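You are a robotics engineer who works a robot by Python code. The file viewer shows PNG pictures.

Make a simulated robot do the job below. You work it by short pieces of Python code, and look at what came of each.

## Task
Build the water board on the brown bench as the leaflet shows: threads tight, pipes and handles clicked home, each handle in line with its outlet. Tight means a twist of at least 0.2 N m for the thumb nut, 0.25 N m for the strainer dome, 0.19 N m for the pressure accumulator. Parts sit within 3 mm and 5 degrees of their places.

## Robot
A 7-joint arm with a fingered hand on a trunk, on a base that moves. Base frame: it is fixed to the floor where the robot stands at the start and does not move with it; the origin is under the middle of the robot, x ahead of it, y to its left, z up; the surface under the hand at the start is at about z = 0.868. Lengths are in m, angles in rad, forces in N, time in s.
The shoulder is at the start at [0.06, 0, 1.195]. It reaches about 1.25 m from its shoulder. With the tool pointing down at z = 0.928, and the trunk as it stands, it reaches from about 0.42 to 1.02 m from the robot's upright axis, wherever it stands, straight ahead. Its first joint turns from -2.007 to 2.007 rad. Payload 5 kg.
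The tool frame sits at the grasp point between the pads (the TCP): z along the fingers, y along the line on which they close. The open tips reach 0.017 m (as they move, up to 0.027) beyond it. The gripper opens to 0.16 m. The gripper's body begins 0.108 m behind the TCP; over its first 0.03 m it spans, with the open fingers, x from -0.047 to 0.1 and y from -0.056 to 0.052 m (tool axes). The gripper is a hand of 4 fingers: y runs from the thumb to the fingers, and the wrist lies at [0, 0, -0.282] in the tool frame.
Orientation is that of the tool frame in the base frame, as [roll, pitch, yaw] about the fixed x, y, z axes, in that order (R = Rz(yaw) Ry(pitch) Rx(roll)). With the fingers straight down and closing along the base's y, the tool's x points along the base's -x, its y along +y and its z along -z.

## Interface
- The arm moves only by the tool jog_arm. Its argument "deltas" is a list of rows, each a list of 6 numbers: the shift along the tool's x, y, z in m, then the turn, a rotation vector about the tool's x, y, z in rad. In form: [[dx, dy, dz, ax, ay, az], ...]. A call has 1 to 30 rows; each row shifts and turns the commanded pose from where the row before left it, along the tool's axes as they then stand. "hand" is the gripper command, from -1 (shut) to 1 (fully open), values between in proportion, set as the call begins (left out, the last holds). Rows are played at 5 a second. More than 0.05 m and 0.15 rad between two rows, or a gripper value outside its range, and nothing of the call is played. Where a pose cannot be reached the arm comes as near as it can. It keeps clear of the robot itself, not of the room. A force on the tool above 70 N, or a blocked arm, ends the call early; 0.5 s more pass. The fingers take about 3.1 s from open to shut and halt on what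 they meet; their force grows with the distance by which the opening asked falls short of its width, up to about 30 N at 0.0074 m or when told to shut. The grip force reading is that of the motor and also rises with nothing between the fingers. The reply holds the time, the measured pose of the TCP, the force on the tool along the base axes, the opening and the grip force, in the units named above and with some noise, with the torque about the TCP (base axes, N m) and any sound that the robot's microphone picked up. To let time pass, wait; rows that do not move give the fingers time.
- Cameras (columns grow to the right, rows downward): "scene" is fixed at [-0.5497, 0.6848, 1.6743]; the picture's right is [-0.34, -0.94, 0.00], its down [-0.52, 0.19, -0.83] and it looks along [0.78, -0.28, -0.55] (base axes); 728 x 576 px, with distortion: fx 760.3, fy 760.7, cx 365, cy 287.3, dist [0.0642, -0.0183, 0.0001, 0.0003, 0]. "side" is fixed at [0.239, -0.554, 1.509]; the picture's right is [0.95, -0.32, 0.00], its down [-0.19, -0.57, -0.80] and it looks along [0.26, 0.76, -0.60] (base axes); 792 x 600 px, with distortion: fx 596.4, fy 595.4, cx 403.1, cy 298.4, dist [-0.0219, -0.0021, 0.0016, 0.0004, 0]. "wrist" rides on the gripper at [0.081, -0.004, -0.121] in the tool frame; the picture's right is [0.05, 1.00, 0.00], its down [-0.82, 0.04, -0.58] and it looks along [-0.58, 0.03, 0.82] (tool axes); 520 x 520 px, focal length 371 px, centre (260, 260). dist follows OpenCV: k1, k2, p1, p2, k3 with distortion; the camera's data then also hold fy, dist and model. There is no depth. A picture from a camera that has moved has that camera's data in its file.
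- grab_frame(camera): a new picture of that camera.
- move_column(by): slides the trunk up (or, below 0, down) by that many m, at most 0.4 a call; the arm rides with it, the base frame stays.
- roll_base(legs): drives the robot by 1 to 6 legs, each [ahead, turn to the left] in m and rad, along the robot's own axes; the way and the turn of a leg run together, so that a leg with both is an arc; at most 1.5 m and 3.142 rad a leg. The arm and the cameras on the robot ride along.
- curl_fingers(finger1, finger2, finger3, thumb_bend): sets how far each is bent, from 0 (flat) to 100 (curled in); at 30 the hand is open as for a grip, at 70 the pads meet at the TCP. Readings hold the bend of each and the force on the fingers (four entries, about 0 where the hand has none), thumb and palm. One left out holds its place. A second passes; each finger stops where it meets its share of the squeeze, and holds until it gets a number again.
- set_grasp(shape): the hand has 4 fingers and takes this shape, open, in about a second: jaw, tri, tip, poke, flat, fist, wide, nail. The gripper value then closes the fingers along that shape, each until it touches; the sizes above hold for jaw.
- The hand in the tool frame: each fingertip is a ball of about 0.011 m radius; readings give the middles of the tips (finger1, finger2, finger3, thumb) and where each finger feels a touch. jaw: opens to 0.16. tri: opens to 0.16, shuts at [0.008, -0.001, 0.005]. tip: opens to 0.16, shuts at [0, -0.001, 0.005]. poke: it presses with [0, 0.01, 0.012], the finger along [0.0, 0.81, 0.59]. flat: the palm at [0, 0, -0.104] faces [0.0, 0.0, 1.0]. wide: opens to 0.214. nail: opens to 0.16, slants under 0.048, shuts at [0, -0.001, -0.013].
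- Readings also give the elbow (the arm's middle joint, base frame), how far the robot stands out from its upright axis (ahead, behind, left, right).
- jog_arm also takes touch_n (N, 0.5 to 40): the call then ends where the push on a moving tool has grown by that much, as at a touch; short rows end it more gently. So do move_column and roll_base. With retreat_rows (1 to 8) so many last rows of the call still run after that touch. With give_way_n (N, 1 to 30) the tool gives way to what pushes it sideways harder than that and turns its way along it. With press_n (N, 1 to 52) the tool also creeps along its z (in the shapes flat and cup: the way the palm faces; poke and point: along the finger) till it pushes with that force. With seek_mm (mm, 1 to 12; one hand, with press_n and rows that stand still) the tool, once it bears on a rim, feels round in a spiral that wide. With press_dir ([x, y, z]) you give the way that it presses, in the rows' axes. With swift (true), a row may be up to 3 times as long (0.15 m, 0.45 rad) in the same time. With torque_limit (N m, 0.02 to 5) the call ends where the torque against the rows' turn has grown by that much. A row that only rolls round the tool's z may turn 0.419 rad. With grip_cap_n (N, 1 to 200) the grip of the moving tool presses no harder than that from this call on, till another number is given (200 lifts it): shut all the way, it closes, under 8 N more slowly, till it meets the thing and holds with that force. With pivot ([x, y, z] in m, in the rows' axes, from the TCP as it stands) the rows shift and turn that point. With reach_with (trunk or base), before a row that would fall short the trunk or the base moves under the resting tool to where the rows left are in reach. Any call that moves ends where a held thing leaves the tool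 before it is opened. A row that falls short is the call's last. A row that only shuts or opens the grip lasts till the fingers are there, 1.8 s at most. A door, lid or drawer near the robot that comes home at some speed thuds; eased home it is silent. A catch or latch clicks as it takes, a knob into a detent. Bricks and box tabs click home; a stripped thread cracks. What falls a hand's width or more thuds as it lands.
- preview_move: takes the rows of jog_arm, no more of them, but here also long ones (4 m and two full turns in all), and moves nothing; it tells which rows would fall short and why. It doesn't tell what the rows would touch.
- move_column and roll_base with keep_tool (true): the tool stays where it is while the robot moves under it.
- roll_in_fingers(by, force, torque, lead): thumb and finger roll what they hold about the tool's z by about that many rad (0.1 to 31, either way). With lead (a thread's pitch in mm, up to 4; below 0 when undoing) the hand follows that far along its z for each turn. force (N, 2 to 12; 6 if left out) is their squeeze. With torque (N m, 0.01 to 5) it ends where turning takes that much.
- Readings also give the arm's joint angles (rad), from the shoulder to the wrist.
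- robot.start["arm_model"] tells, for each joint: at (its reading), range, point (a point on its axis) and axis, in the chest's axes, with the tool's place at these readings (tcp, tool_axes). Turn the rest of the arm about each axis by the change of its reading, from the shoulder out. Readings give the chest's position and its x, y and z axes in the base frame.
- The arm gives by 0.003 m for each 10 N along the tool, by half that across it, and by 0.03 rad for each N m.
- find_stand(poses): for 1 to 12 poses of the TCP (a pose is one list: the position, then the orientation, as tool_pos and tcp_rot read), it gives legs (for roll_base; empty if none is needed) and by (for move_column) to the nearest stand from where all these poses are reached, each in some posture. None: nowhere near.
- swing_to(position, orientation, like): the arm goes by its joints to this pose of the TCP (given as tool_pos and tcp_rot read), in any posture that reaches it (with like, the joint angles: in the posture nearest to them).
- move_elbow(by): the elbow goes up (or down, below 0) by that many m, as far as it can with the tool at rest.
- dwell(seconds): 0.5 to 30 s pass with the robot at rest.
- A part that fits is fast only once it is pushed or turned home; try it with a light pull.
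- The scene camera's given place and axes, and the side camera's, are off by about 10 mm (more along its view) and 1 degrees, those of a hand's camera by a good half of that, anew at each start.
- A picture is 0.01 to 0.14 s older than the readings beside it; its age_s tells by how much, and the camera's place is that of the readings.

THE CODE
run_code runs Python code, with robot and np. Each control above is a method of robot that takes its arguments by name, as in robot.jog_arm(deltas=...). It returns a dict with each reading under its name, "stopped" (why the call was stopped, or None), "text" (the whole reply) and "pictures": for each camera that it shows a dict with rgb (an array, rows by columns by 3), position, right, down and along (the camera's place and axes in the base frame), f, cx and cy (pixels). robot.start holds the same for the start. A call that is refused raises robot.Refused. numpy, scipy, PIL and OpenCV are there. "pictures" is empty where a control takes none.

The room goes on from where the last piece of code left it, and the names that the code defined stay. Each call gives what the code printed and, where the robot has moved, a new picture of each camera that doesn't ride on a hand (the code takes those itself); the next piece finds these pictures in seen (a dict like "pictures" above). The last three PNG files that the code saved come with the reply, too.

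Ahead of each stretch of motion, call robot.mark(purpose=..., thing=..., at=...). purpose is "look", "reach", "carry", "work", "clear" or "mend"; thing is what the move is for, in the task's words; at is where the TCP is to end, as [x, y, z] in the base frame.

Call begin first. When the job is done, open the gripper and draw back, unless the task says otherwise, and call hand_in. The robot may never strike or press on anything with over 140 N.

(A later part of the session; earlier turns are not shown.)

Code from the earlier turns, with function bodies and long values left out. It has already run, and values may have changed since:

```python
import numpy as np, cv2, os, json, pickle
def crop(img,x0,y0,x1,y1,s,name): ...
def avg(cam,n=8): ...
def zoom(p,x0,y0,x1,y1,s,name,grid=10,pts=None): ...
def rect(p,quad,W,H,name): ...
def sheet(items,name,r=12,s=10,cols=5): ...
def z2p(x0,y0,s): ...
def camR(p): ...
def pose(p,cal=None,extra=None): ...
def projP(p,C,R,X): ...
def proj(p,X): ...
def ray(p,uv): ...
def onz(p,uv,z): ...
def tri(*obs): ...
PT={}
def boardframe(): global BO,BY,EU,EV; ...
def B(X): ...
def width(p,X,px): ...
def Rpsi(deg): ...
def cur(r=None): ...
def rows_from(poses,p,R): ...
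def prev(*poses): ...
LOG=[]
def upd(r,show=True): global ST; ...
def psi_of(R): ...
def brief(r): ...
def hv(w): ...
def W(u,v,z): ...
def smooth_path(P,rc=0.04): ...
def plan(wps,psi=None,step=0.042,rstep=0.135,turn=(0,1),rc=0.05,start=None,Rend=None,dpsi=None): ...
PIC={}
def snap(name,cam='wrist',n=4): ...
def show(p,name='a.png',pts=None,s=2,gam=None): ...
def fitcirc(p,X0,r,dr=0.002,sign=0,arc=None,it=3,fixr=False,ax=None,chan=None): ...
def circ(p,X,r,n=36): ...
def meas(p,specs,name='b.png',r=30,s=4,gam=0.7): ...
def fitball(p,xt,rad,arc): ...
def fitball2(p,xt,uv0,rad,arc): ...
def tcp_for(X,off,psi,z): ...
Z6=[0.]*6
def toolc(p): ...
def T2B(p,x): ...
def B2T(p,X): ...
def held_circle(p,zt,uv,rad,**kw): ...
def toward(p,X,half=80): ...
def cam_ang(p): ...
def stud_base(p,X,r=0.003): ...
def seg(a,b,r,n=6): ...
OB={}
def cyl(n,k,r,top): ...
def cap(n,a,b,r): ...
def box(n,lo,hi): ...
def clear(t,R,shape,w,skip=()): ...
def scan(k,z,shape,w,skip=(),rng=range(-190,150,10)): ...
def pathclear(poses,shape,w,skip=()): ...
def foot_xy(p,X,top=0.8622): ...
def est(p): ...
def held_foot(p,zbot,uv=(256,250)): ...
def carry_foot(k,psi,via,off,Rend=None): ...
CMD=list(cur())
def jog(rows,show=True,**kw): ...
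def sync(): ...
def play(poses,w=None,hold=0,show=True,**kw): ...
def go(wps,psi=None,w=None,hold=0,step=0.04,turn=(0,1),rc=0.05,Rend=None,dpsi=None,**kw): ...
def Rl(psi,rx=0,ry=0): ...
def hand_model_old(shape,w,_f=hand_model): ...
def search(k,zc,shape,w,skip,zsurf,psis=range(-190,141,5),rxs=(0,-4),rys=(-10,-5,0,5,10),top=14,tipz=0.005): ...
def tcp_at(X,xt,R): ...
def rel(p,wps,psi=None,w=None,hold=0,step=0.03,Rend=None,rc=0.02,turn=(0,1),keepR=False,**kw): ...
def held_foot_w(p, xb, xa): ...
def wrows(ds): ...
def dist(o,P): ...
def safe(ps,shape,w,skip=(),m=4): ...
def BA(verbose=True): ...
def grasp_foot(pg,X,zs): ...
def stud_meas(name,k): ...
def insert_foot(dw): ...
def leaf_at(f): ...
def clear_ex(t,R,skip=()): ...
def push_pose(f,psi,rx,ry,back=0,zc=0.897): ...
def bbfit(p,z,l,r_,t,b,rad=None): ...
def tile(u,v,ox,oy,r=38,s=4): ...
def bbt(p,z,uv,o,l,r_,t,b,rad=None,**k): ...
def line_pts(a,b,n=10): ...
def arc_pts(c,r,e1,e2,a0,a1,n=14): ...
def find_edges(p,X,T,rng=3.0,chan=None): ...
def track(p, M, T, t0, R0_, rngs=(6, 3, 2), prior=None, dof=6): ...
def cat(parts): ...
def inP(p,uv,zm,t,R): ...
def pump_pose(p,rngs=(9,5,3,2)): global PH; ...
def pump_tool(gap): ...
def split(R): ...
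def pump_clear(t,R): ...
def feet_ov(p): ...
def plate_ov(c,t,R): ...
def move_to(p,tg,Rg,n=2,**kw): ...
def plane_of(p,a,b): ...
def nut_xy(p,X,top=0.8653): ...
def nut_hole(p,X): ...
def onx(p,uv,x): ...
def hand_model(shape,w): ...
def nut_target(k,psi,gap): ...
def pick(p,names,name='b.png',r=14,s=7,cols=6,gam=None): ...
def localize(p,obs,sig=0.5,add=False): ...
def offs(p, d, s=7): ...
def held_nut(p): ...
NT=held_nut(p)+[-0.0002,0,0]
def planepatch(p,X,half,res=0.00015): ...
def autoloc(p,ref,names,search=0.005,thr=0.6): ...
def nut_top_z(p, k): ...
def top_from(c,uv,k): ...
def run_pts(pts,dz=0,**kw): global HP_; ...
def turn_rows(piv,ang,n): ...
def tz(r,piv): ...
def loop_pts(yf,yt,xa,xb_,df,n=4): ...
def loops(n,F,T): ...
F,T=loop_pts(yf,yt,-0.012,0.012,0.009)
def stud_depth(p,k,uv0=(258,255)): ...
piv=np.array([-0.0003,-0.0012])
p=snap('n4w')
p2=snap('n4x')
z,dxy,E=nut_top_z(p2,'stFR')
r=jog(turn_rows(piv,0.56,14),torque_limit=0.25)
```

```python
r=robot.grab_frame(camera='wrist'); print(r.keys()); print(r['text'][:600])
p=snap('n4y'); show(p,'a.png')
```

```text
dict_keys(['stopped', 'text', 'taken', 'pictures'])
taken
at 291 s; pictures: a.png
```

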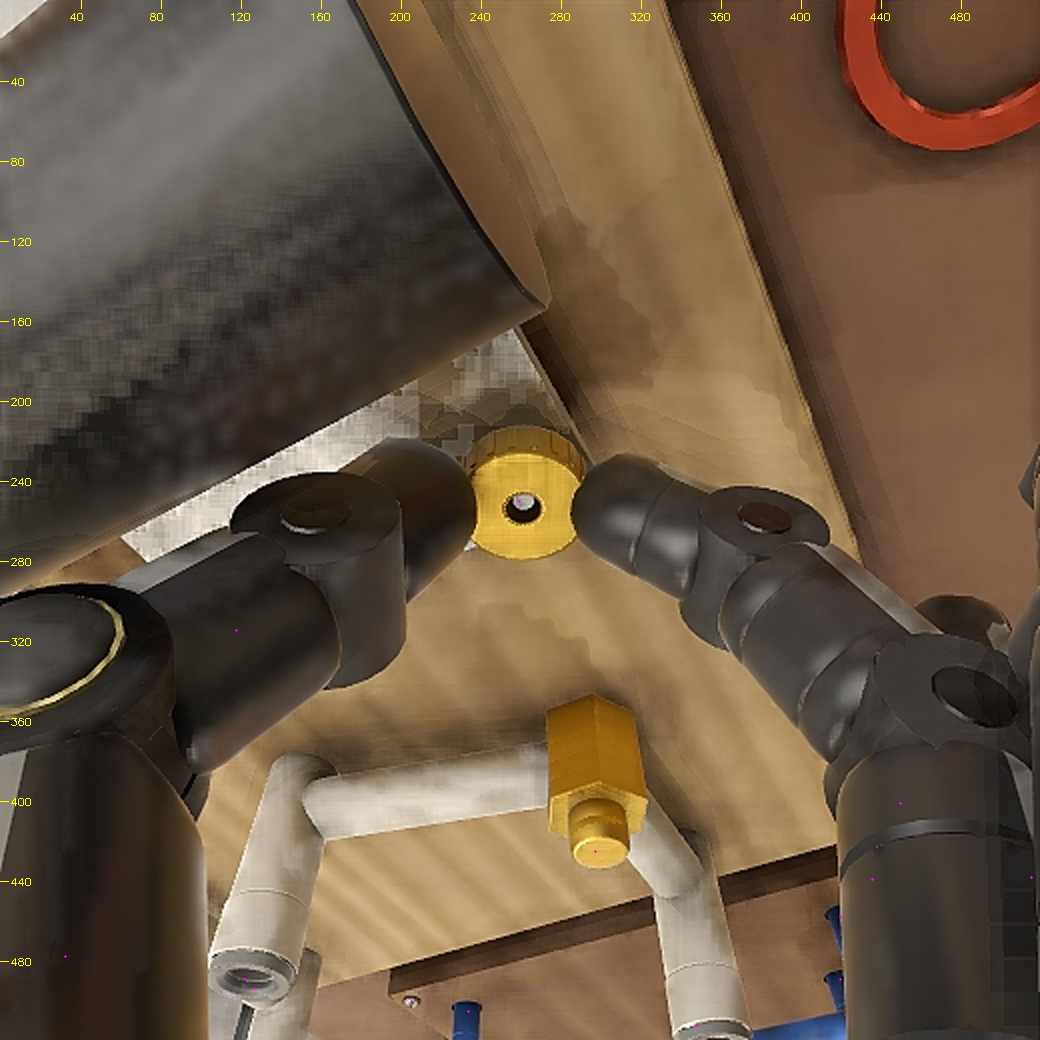

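```python
def stroke(back,fwd,piv,lim=0.25,cap_=18,w=0.030,n=None):
    if back:
        r=jog([Z6]*2+turn_rows(piv,-back,max(2,int(np.ceil(back/0.13)))),hand=hv(w))
    r=jog([Z6]*4,hand=-1,grip_cap_n=cap_)
    t0=tz(r,piv); ps0=psi_of(cur()[1])
    r=jog(turn_rows(piv,fwd,n or int(np.ceil(fwd/0.04))),torque_limit=lim)
    print('STROKE tz0 %.3f tz %.3f turned %.1f'%(t0,tz(r,piv),ps0-psi_of(cur()[1])),r['stopped'],r['finger forces'])
    return r
print([ (ps,clear(cur()[0],Rpsi(ps),'tip',0.03,('stFR','plate'))) for ps in (-35,-40,-45,-50,-60,-90,-100,-105)])
r=stroke(0.93,0.93,piv)
print(r['text'][:300])
```

```text
[(-35, (10.1, 'motorend')), (-40, (14.7, 'motorend')), (-45, (19.1, 'motorend')), (-50, (19.7, 'board')), (-60, (19.7, 'board')), (-90, (6.1, 'motor')), (-100, (0.0, 'motor')), (-105, (-2.8, 'motor'))]
t 294.6 p [0.5795 0.1785 0.9044] psi -45.2 z [-0.0017  0.0025 -1.    ] F [0.6, 0.4, -0.1] T [-0.01, 0.03, -0.01] w 0.0316 g 0.0 stop: None
   extra {"joints allow a turn about the tool's z of": [4.538, -3.491]}
   meas-cmd [-1.2  0.7 -0.7] [ 0.0013  0.0033 -0.0001]
t 296.3 p [0.5787 0.1794 0.9047] psi -45.4 z [ 0.0012  0.0054 -1.    ] F [1.2, 0.6, -0.7] T [0.01, 0.0, -0.02] w 0.022 g 18.4 stop: None
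   extra {'mean force': [0.5, 0.18, -0.2], 'touch': [None, [0.0017, 0.0132, 0.0052], None, [-0.001, -0.0126, 0.0038]], "joints allow a turn about the tool's z of": [4.538, -3.491]}
   meas-cmd [-1.7  1.4 -0.2] [-0.0031  0.0024  0.0019]
t 303.3 p [0.5808 0.1777 0.9054] psi -96.7 z [-0.0022  0.0033 -1.    ] F [1.0, -0.9, 0.5] T [0.01, -0.01, 0.26] w 0.0218 g 17.9 stop: stopped in row 24: the torque grew by the amount asked; the commanded pose is now the measured one
   extra {'touch': [None, [-0.0008, 0.0131, 0.0065], None, [0.0011, -0.0114, 0.0046]], "joints allow a turn about the tool's z of": [3.491, -4.538], 'stopped in row 24': 'the torque grew by the amount asked; the commanded pose is now the measured one'}
   meas-cmd [0.3 0.3 0.5] [ 0.0031  0.0004 -0.0316]
STROKE tz0 -0.020 tz 0.259 turned 51.4 stopped in row 24: the torque grew by the amount asked; the commanded pose is now the measured one [0.0, 17.8, 0.0, 0.0, 16.6, 0.0]
time: 303.3
tool_pos: [0.5808, 0.1777, 0.9054]
tcp_rot: [-3.139, -0.003, 1.453]
wrist_force: [1.0, -0.9, 0.5]
ft_torque: [0.01, -0.01, 0.26]
gripper_width: 0.0218
grip_force: 17.9
shape: tip
bend: [25.0, 66.0, 26.0, 65.0]
finger forces: [0.0, 17.8, 0.0, 0.0, 16.6, 0.0]
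fingertips: [[0.0298, 0.0965,
at 303 s; pictures: scene, side
```

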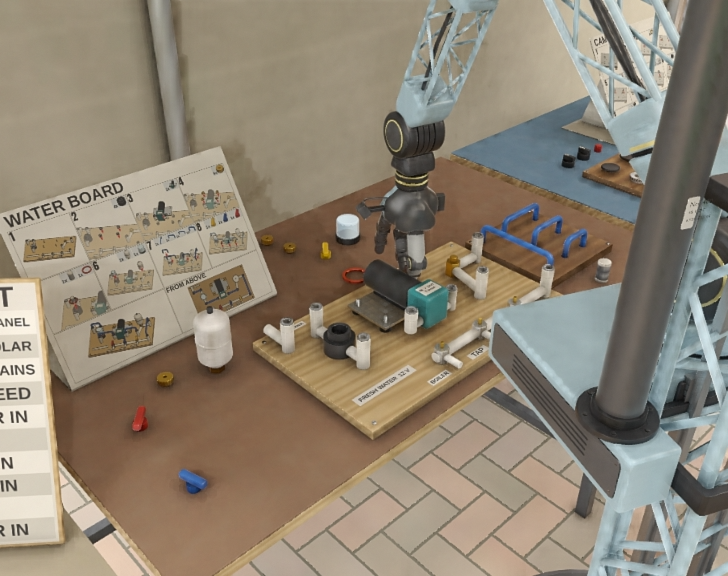

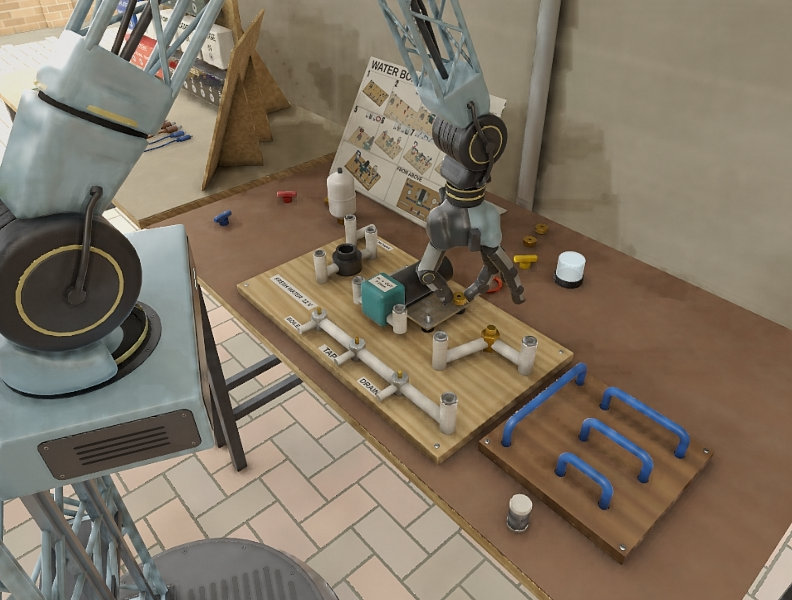

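```python
cyl('stFR','stFR',13.5,899.5)
scan('n3',0.869,'tip',0.040,('n3',),range(-150,60,10))
scan('stFL',0.904,'tip',0.030,('stFL','plate','board'),range(-110,-20,5))
for ps in (-75,-70,-66,-60,-55):
    print(ps,[clear(tcp_at(np.r_[PT['stFL'][:2],0.904],[x,y,0],Rpsi(ps)),Rpsi(ps),'tip',0.03,('stFL','plate','board')) for x in(-0.015,0.015) for y in (-0.012,0.012)])
print(LOG[-1]['joint angles'])
for l in LOG:
    if 150<l['time']<215: print(l['time'],l['tool_pos'],l['gripper_width'],l['stopped'])
```

```text
n3 az 25 -150:-11(dome) -140:10(dome) -130:28(dome) -120:31(n2) -110:26(n2) -100:20(n2) -90:14(n2) -80:8(n2) -70:4(n2) -60:1(n2) -50:1(n2) -40:3(n2) -30:7(n2) -20:12(n2) -10:14(leafbase) 0:11(leafbase) 10:11(leafbase) 20:13(leafbase) 30:12(leafbase) 40:7(leaflet) 50:11(leaflet)
stFL az 32 -110:-2(motorend) -105:3(motorend) -100:8(motorend) -95:12(motorend) -90:17(motorend) -85:21(motorend) -80:24(motorend) -75:26(stNL) -70:25(motor) -65:21(motor) -60:18(motor) -55:15(motor) -50:11(motor) -45:8(motor) -40:5(motor) -35:2(motor) -30:-1(motor) -25:-4(motor)
-75 [(40.0, 'stNL'), (22.7, 'stNL'), (11.5, 'motor'), (13.1, 'motor')]
-70 [(38.1, 'stNL'), (19.6, 'stNL'), (9.1, 'motor'), (10.4, 'motor')]
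-66 [(36.7, 'stNL'), (17.3, 'stNL'), (7.2, 'motor'), (6.9, 'motor')]
-60 [(34.1, 'motor'), (14.5, 'stNL'), (4.5, 'motor'), (1.8, 'motor')]
-55 [(31.6, 'motor'), (13.0, 'stNL'), (2.4, 'motor'), (-2.3, 'motor')]
[-0.431, 0.6, -0.124, 2.108, 0.173, 0.443, 0.29]
168.8 [0.6074, 0.1153, 0.9178] 0.0 the grip shut on nothing
171.0 [0.5816, 0.1769, 0.9062] 0.042 None
171.6 [0.5821, 0.1782, 0.9052] 0.0362 None
at 303 s; pictures: none, as the robot has not moved
```

```python
robot.mark(purpose='clear',thing='thumb nut',at=[0.590,0.172,0.95])
t,R=cur(); sync()
r=jog([Z6]*2+wrows([[0,0,0.008],[0.002,-0.002,0.016],[0.008,-0.002,0.022]]),hand=hv(0.031))
tg=tcp_for(PT['n3'],(0,-0.0012),-105,0.897)
robot.mark(purpose='reach',thing='thumb nut',at=[*map(float,tg[:2]),0.869])
t=CMD[0]
ps=plan([t+[0.03,0.005,0.025],np.r_[tg[:2],0.96]-[0.03,0.02,0],tg],-105,start=tuple(CMD))
safe(ps,'tip+',0.04,('n3','stFR'))
play(ps,0.040,1)
p=snap('n3a'); show(p,'a.png')
X1,X2,r1,r2,E=nut_xy(p,PT['n3']); print(X1,X2,r1,r2,B2T(p,X1),B2T(p,X2))
c=proj(p,X1); zoom(p,c[0]-70,c[1]-60,c[0]+70,c[1]+60,6,'b.png',20,E)
```

```text
t 305.6 p [0.5899 0.1717 0.9512] psi -97.1 z [-0.0002  0.0031 -1.    ] F [-0.4, 0.0, 0.8] T [-0.02, 0.01, -0.01] w 0.0314 g 0.1 stop: None
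   extra {"joints allow a turn about the tool's z of": [3.491, -4.363]}
   meas-cmd [-0.9 -2.  -0.2] [-0.002  0.     0.006]
clearance (25.6, 'motor')
t 308.0 p [0.8185 0.351  0.8975] psi -105.4 z [ 0.0017 -0.0036 -1.    ] F [-0.3, 0.5, 0.6] T [-0.03, -0.04, 0.0] w 0.04 g 0.1 stop: None
   extra {"joints allow a turn about the tool's z of": [2.793, -4.189]}
   meas-cmd [2.8 1.5 0.5] [-0.0026 -0.003   0.007 ]
   err mm [2.8 1.5 0.5] rows 9
[0.816  0.3497 0.8653] [0.8162 0.3499 0.8653] 0.012848109501640635 0.003366473791355338 [-0.0004 -0.0036  0.0314] [-0.0002 -0.0034  0.0314]
at 308 s; pictures: scene, side, a.png, b.png
```

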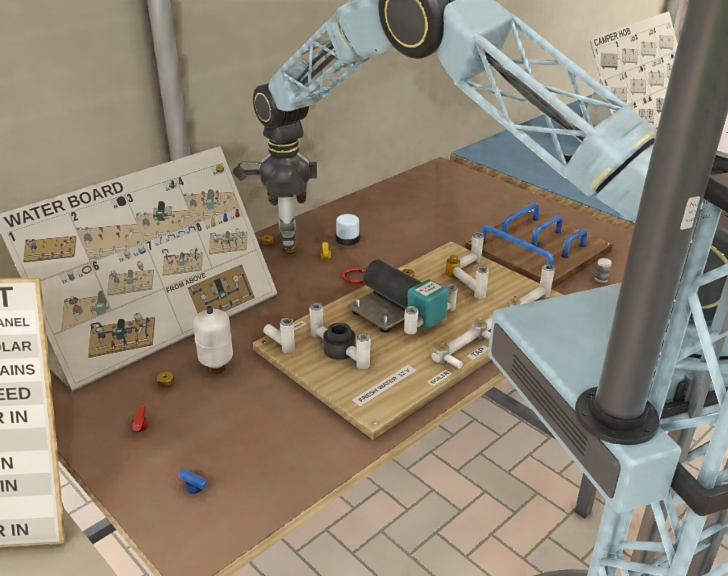

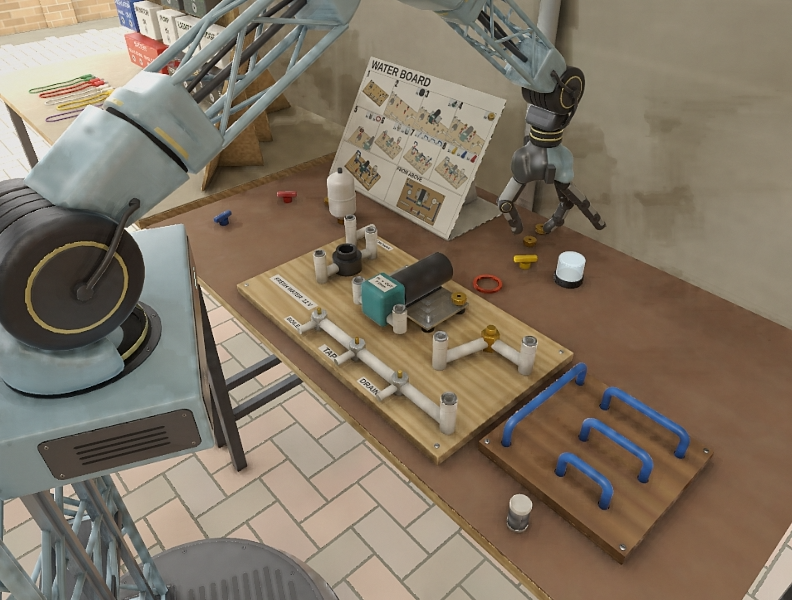

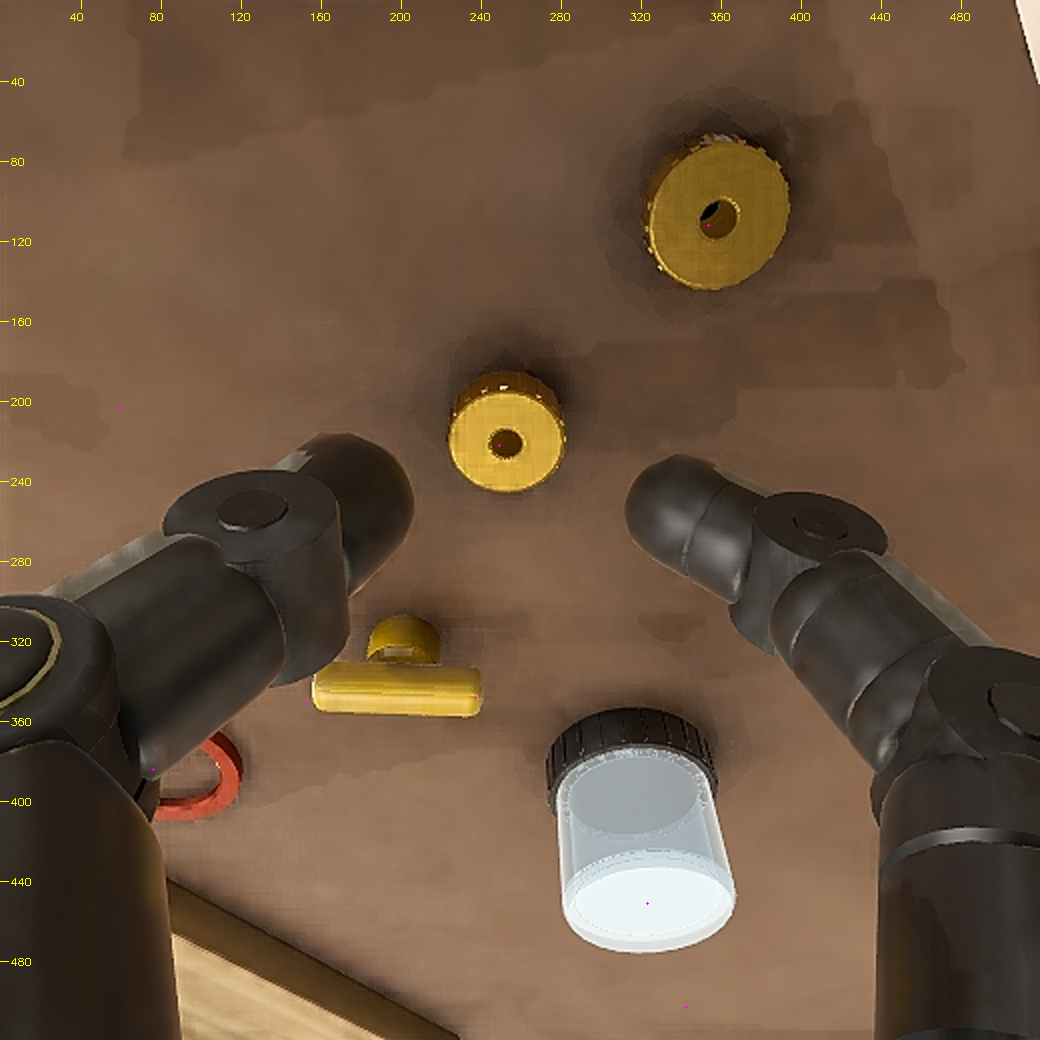

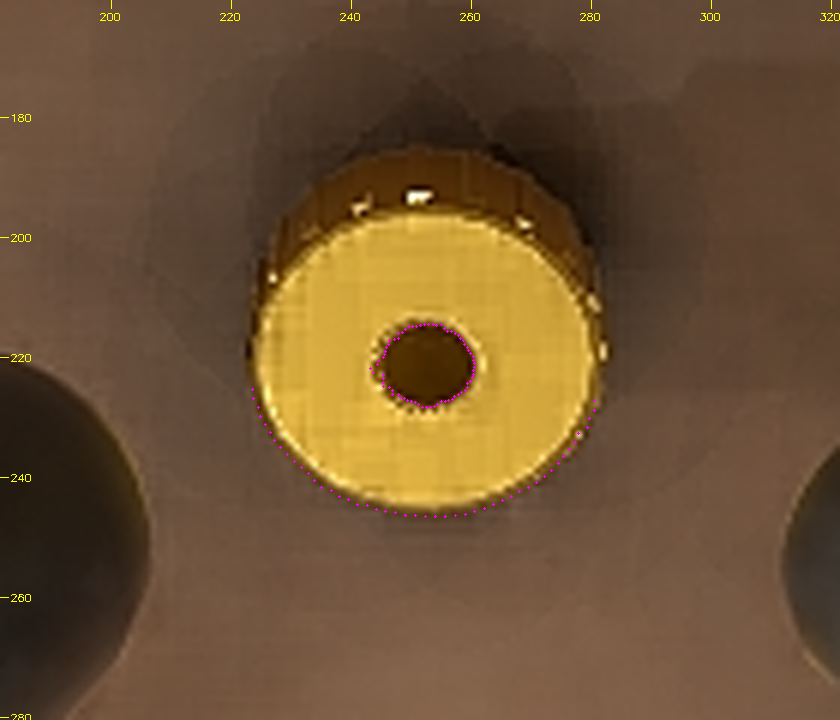

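```python
Xn=(X1+X2)/2
PT['n2']=nut_xy(p,onz(p,(358,107),0.8653))[1]; print(PT['n2'])
def pick_nut(p,Xn,name):
    t,R=toolc(p); tg=tcp_at(Xn,[0,-0.0012,0],R); tg[2]=0.869
    rel(p,[np.r_[tg[:2],0.882],tg],step=0.012,hold=1,keepR=True,rc=0.005)
    q=snap(name+'b'); Xh,E=nut_hole(q,Xn); xt=B2T(q,Xh); print('nut in tool',np.round(xt*1000,1))
    return q,xt
q,xt=pick_nut(p,Xn,'n3')
show(q,'a.png')
```

```text
[0.8651 0.3867 0.8653]
t 309.0 p [0.814  0.35   0.8681] psi -105.4 z [ 0.0037  0.     -1.    ] F [-0.2, -0.5, 0.4] T [-0.02, -0.02, -0.03] w 0.04 g 0.0 stop: None
   extra {'touch': [None, None, None, [0.0006, -0.0361, 0.019]], "joints allow a turn about the tool's z of": [2.793, -4.189]}
   meas-cmd [-0.2 -0.2 -0.9] [-0.0029  0.0017  0.0053]
   err mm [-3.3  0.5 -0.9]
nut in tool [1.  0.3 3.8]
at 309 s; pictures: scene, side, a.png
```

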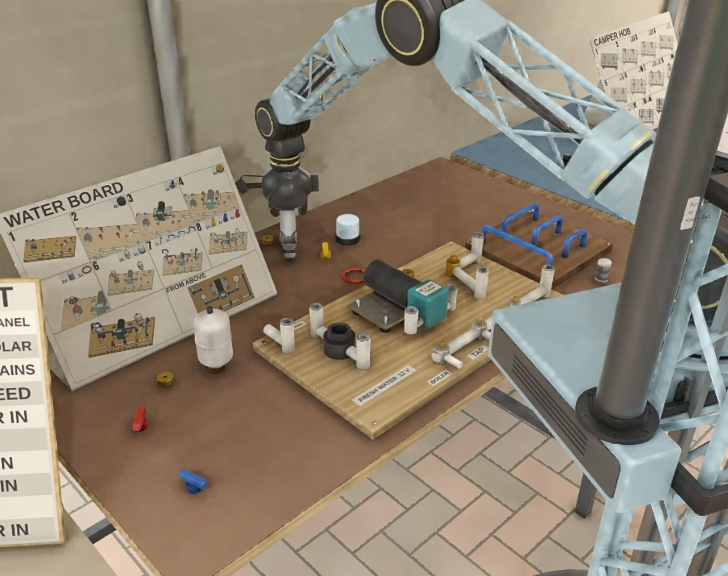

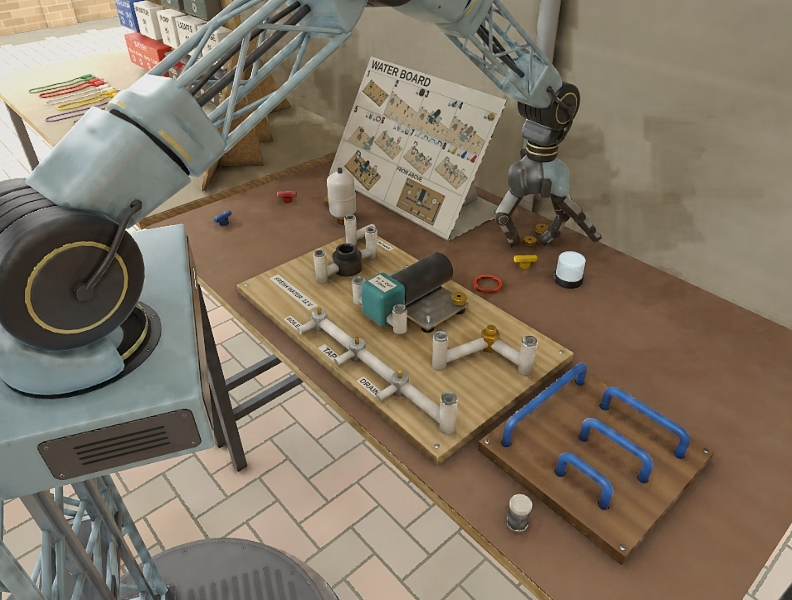

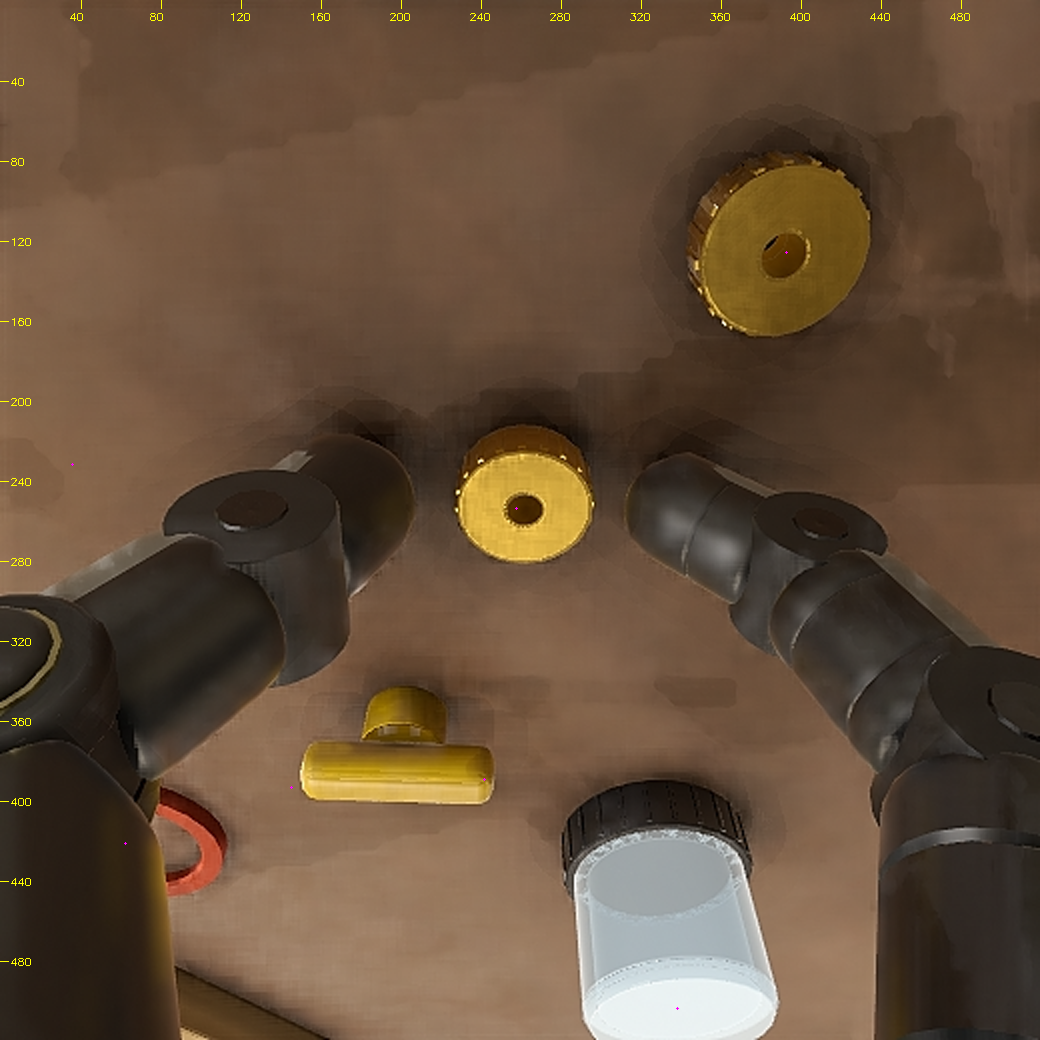

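```python
r=jog([[0.0007,0.001,-0.0003,0,0,0]]+[Z6]*4,hand=-1,grip_cap_n=7)
print(r['finger forces'])
q=snap('n3c'); xt=held_nut(q); print(np.round(xt*1000,1))
assert r['gripper_width']>0.018
OB.pop('n3')
NB=np.array([xt[0],xt[1],0.0186])
tg=nut_target('stFL',-48,0.008)
robot.mark(purpose='carry',thing='thumb nut',at=[*map(float,tg[:2]),0.907])
t=CMD[0]
ps=plan([t+[0,0,0.07],np.r_[tg[:2],0.965]+[0.03,0.02,0],np.r_[tg[:2],0.945],tg],-48,start=tuple(CMD),turn=(0.15,0.85),rc=0.03,step=0.038)
safe(ps,'tip',0.026,('stFL','plate'))
play(ps,None,1)
p=snap('n3d'); show(p,'a.png')
```

```text
t 310.5 p [0.8166 0.3504 0.8686] psi -105.4 z [ 0.0018  0.0005 -1.    ] F [-0.1, 0.5, 0.6] T [0.02, 0.05, -0.01] w 0.0222 g 7.1 stop: None
   extra {'mean force': [-0.26, 0.0, 1.04], 'touch': [None, [0.001, 0.014, 0.0059], None, [-0.0018, -0.0129, 0.0058]], "joints allow a turn about the tool's z of": [2.793, -4.189]}
   meas-cmd [ 1.3 -0.2 -0.5] [-0.0002  0.0013  0.0039]
[0.0, 5.4, 0.1, 0.0, 6.2, 0.0]
[ 0.1 -0.   3.4]
clearance (8.7, 'leaflet')
t 313.4 p [0.5276 0.295  0.9243] psi -48.2 z [-0.001   0.0018 -1.    ] F [-0.6, -0.5, -0.1] T [-0.02, 0.01, 0.0] w 0.021 g 6.7 stop: None
   extra {'touch': [None, [0.002, 0.0147, 0.0063], None, [-0.0017, -0.0102, 0.0039]], "joints allow a turn about the tool's z of": [4.189, -3.84]}
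   meas-cmd [-1.5 -3.   2. ] [-0.0004  0.002   0.0028]
   err mm [-1.5 -3.   2. ] rows 12
at 313 s; pictures: scene, side, a.png
```

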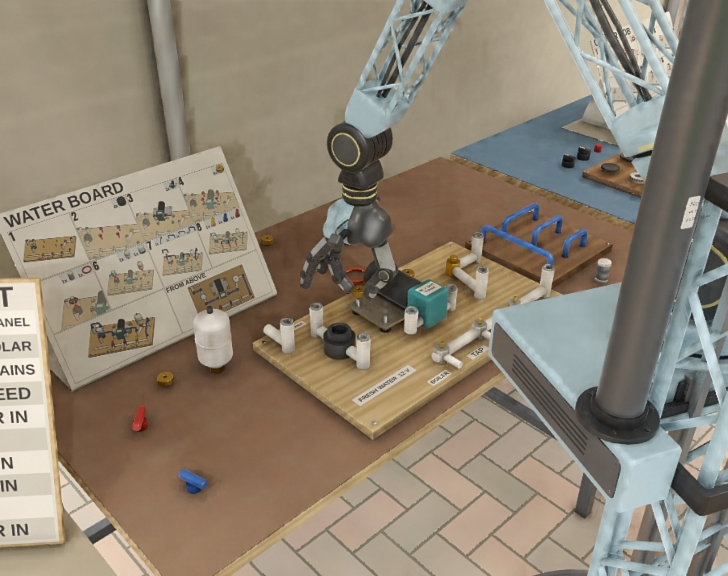

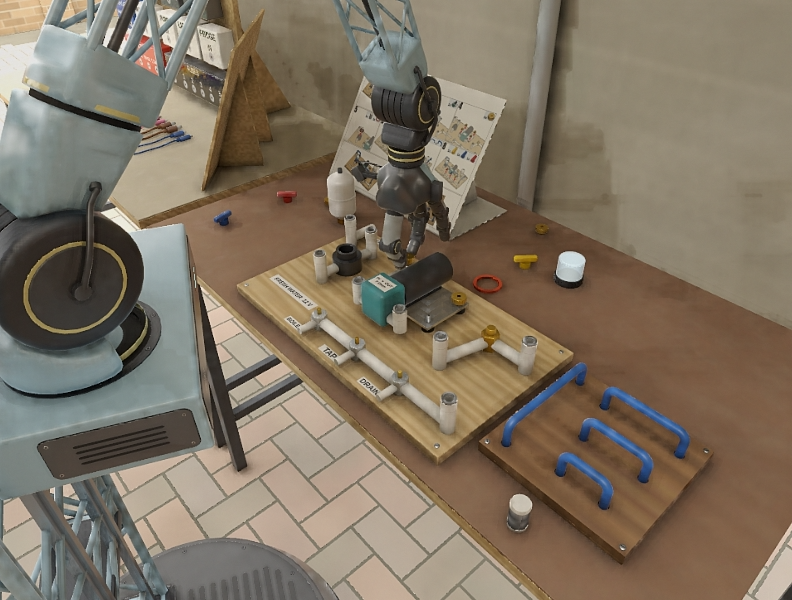

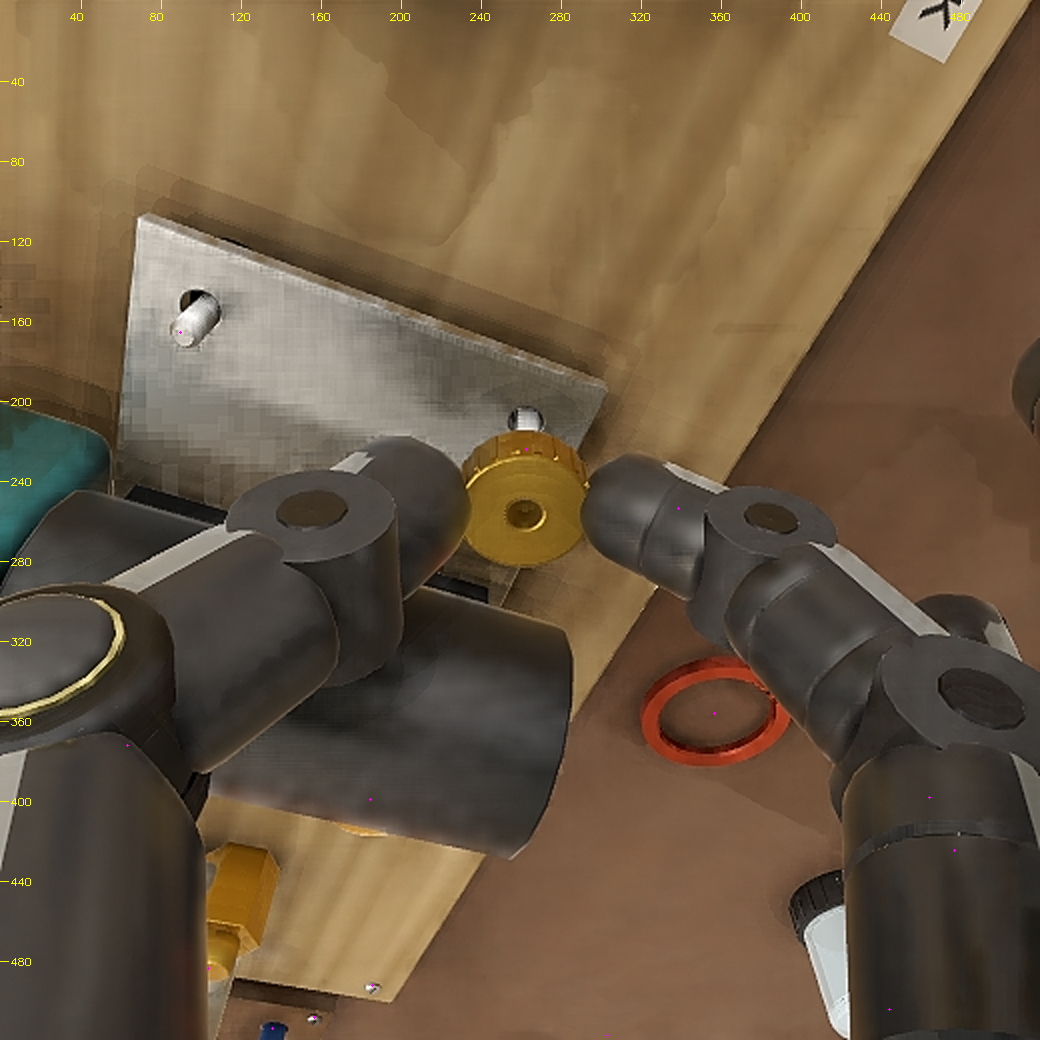

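```python
PT['stFLb']=np.r_[PT['stFL'][:2],0.884]; PT['stNLb']=np.r_[PT['stNL'][:2],0.884]
pick(p,['stNL','stFLb','bFR','rFL','tee','stNLb'],'a.png',r=16,s=10,cols=3)
```

```text
at 313 s; pictures: a.png
```

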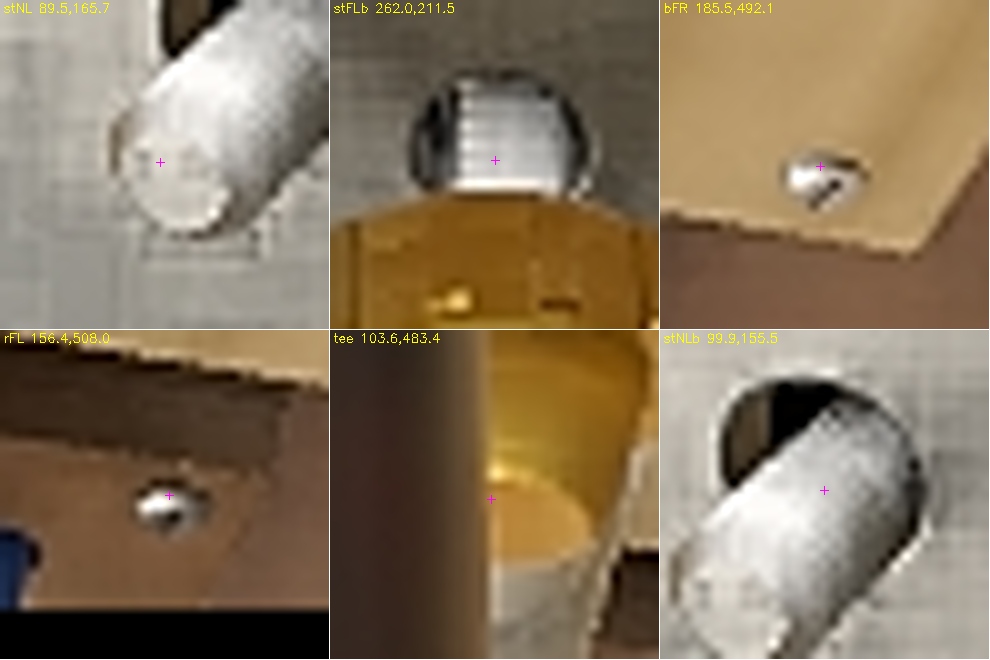

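```python
localize(p,offs(p,{'stNL':(15,21),'bFR':(6,12),'rFL':(3,10),'stFLb':(18,18)},10))
xt=held_nut(p); print('nut',np.round(xt*1000,1),'stud',np.round(B2T(p,PT['stFL'])*1000,1))
NB=np.array([xt[0],xt[1],0.0186])
t,R=toolc(p); Rg=Rpsi(psi_of(R))
tg=tcp_at(np.r_[PT['stFL'][:2],0.8957+0.002],NB,Rg)
move_to(p,tg,Rg,n=2)
p2=snap('n3e'); ob=autoloc(p2,p,['stNL','bFR','rFL'])
xt=held_nut(p2); print('nut',np.round(xt*1000,1),'stud',np.round(B2T(p2,PT['stFL'])*1000,1))
show(p2,'a.png')
```

```text
extra [-0.7 -0.8  0.2  0.4 -0.1 -0.5] res [ 0.1 -0.1 -0.  -0.1  0.2  0.1 -0.3  0. ]
nut [-0.6 -1.   3.4] stud [-0.1  1.5 27.5]
t 314.3 p [0.5316 0.2989 0.9158] psi -48.3 z [-0.001   0.0018 -1.    ] F [0.0, 0.0, -0.7] T [-0.03, 0.0, -0.02] w 0.021 g 7.4 stop: None
   extra {'touch': [None, [0.0026, 0.0144, 0.0059], None, [-0.0025, -0.0103, 0.0042]], "joints allow a turn about the tool's z of": [4.189, -3.84]}
   meas-cmd [ 1.3 -0.5 -0.1] [-0.0028  0.0053  0.0041]
stNL 0.85 [ 0.2 -0.6]; bFR 0.90 [ 0.9 -1.5]; rFL 0.92 [ 1.  -1.5]; extra [ 0.1 -0.4  0.1  0.5  0.   0.3] res [ 0.  -0.   0.1 -0.  -0.1 -0. ]
nut [-0.5 -1.2  3.4] stud [-1.5 -3.4 20.7]
at 314 s; pictures: scene, side, a.png
```

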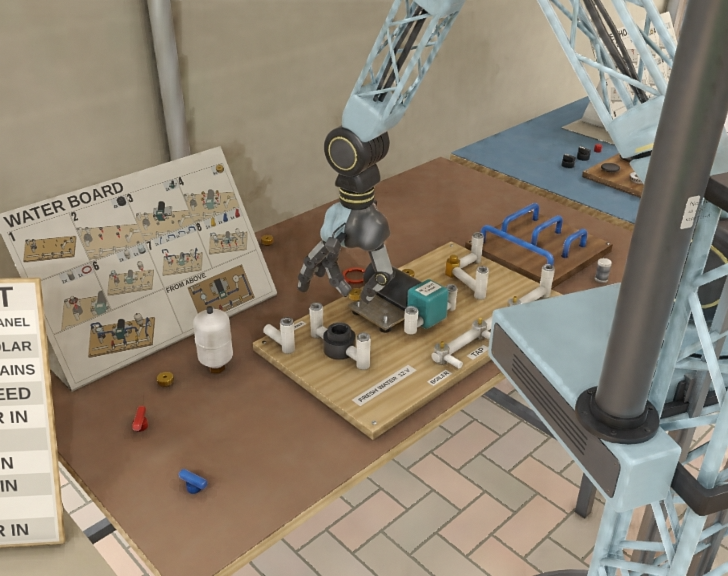

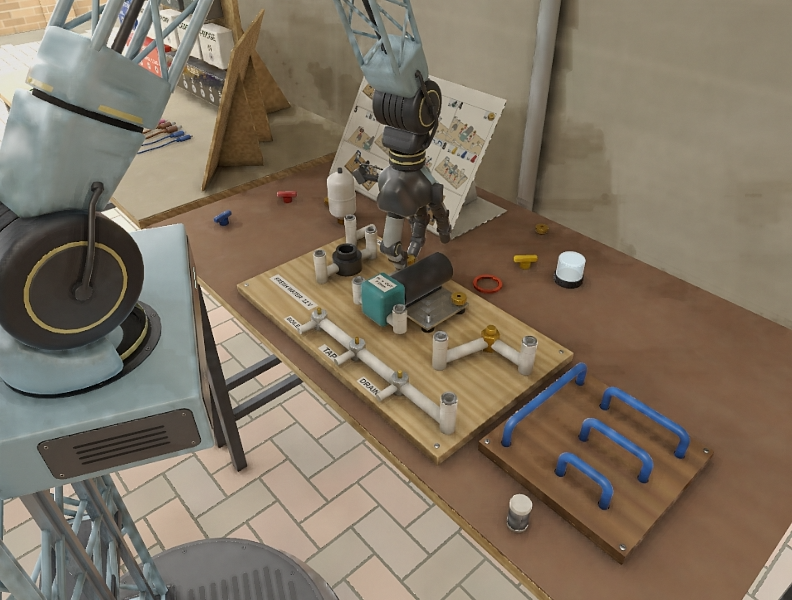

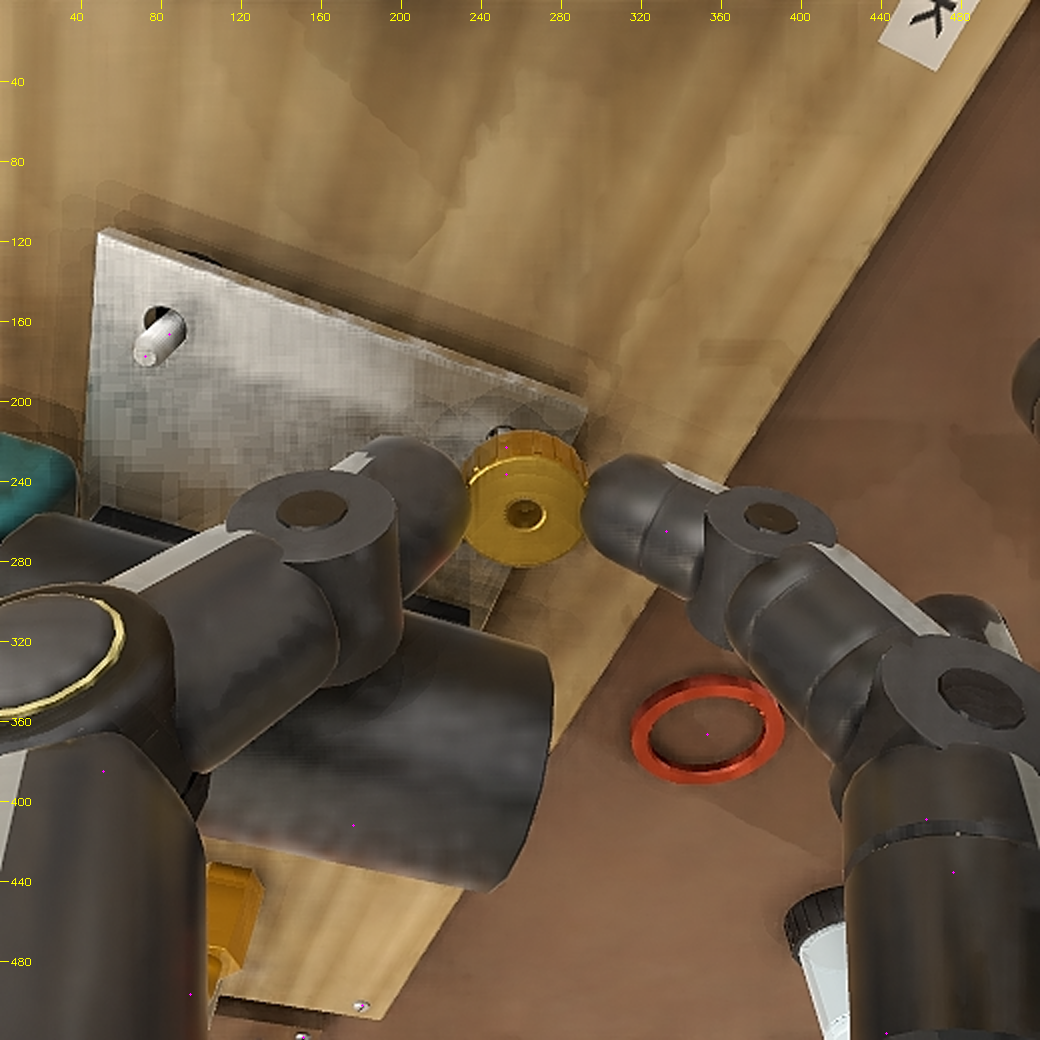

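```python
d=B2T(p2,PT['stFL'])-np.r_[xt[:2],0.0186]
r=jog([[d[0],d[1],0.0005,0,0,0],Z6])
p3=snap('n3f'); ob=autoloc(p3,p,['stNL','bFR'])
xt=held_nut(p3); print('nut',np.round(xt*1000,1),'stud',np.round(B2T(p3,PT['stFL'])*1000,1))
zoom(p3,200,180,330,300,7,'a.png',20,[proj(p3,PT['stFL']),proj(p3,PT['stFLb'])])
```

```text
t 314.7 p [0.5275 0.2965 0.9157] psi -48.3 z [-0.001   0.0018 -1.    ] F [0.9, -0.3, -0.3] T [0.01, -0.01, -0.01] w 0.021 g 7.2 stop: None
   extra {'touch': [None, [0.0019, 0.0134, 0.006], None, [-0.0024, -0.0115, 0.0037]], "joints allow a turn about the tool's z of": [4.189, -3.84]}
   meas-cmd [-2.1 -0.4  0.3] [-0.0021  0.0039  0.0031]
stNL 0.86 [0.3 1.3]; bFR 0.84 [-0.2  1.5]; extra [-0.8  0.7  0.   0.2 -0.4 -0.5] res [-0.1  0.1  0.  -0.1]
nut [-0.5 -1.   3.4] stud [-0.4  0.1 19.2]
at 315 s; pictures: scene, side, a.png
```

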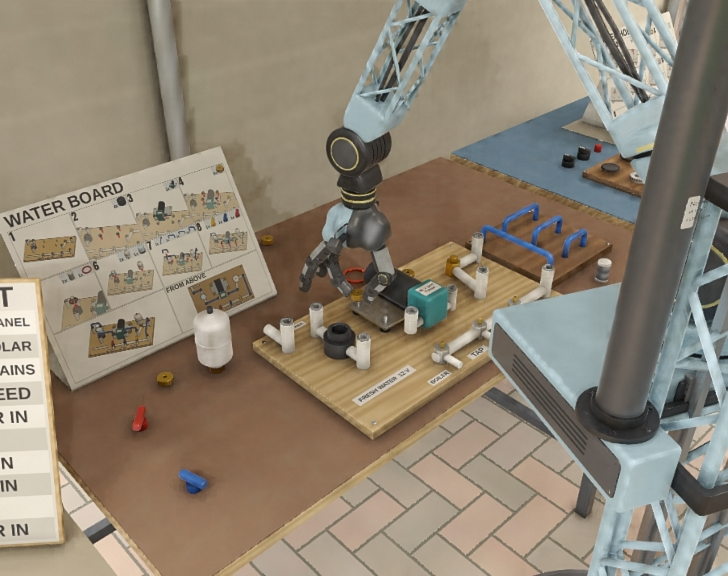

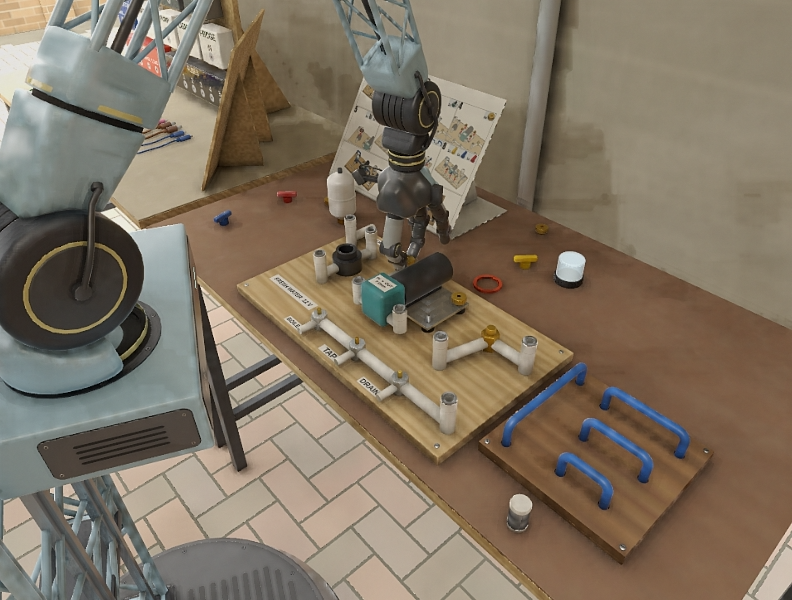

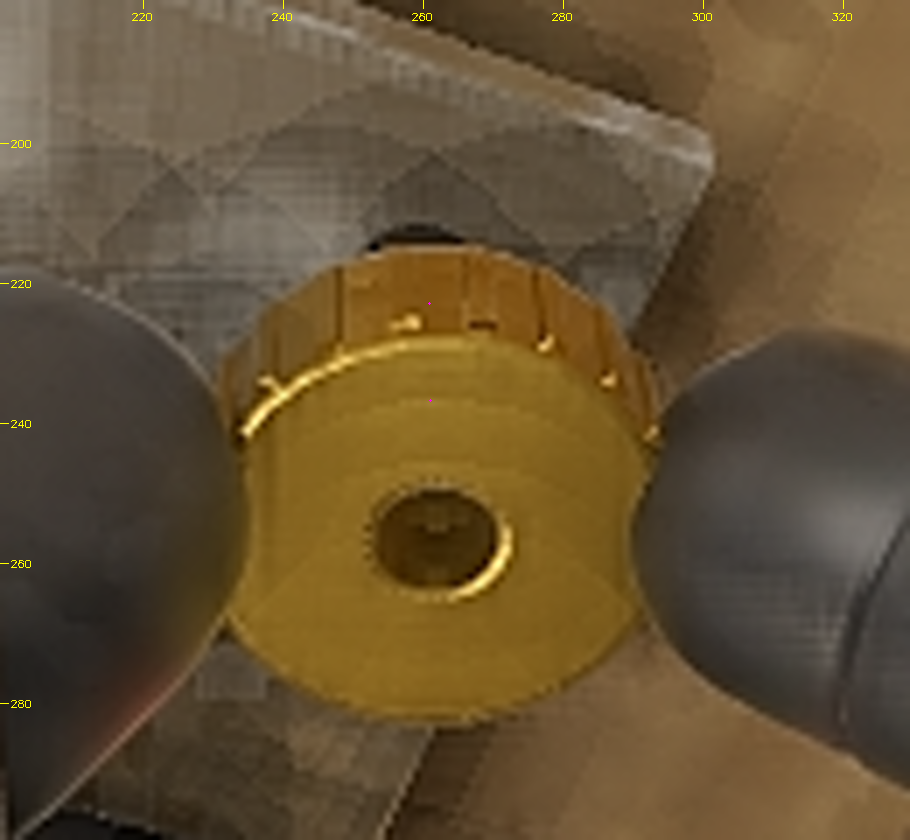

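```python
def pix_tool(p,uv,zt):
    t,R=toolc(p); C,d=ray(p,uv); n=R[:,2]; s=((t+n*zt)-C)@n/(d@n); return B2T(p,C+d*s)
print(pix_tool(p3,(262.0,256.5),0.0034)*1000)
xt,rr,res,E=held_circle(p3,NT[2],(262,256.5),0.0031,dr=0.0012,sign=1,it=4); print(xt*1000,rr,res)
xt2,rr2,res2,E2=held_circle(p3,NT[2],(262,256.5),0.0129,dr=0.0015,sign=0,it=4); print(xt2*1000,rr2,res2)
zoom(p3,200,180,330,300,7,'a.png',20,np.r_[E,E2])
print(NT)
```

```text
[0.4283 0.3225 3.4   ]
[0.3382 0.2668 3.3702] 0.0032378203831206352 4.652205636429844e-05
[0.3844 0.2648 3.3702] 0.012591383468290635 0.00011628632290975986
[-0.0003 -0.0025  0.0034]
at 315 s; pictures: a.png
```

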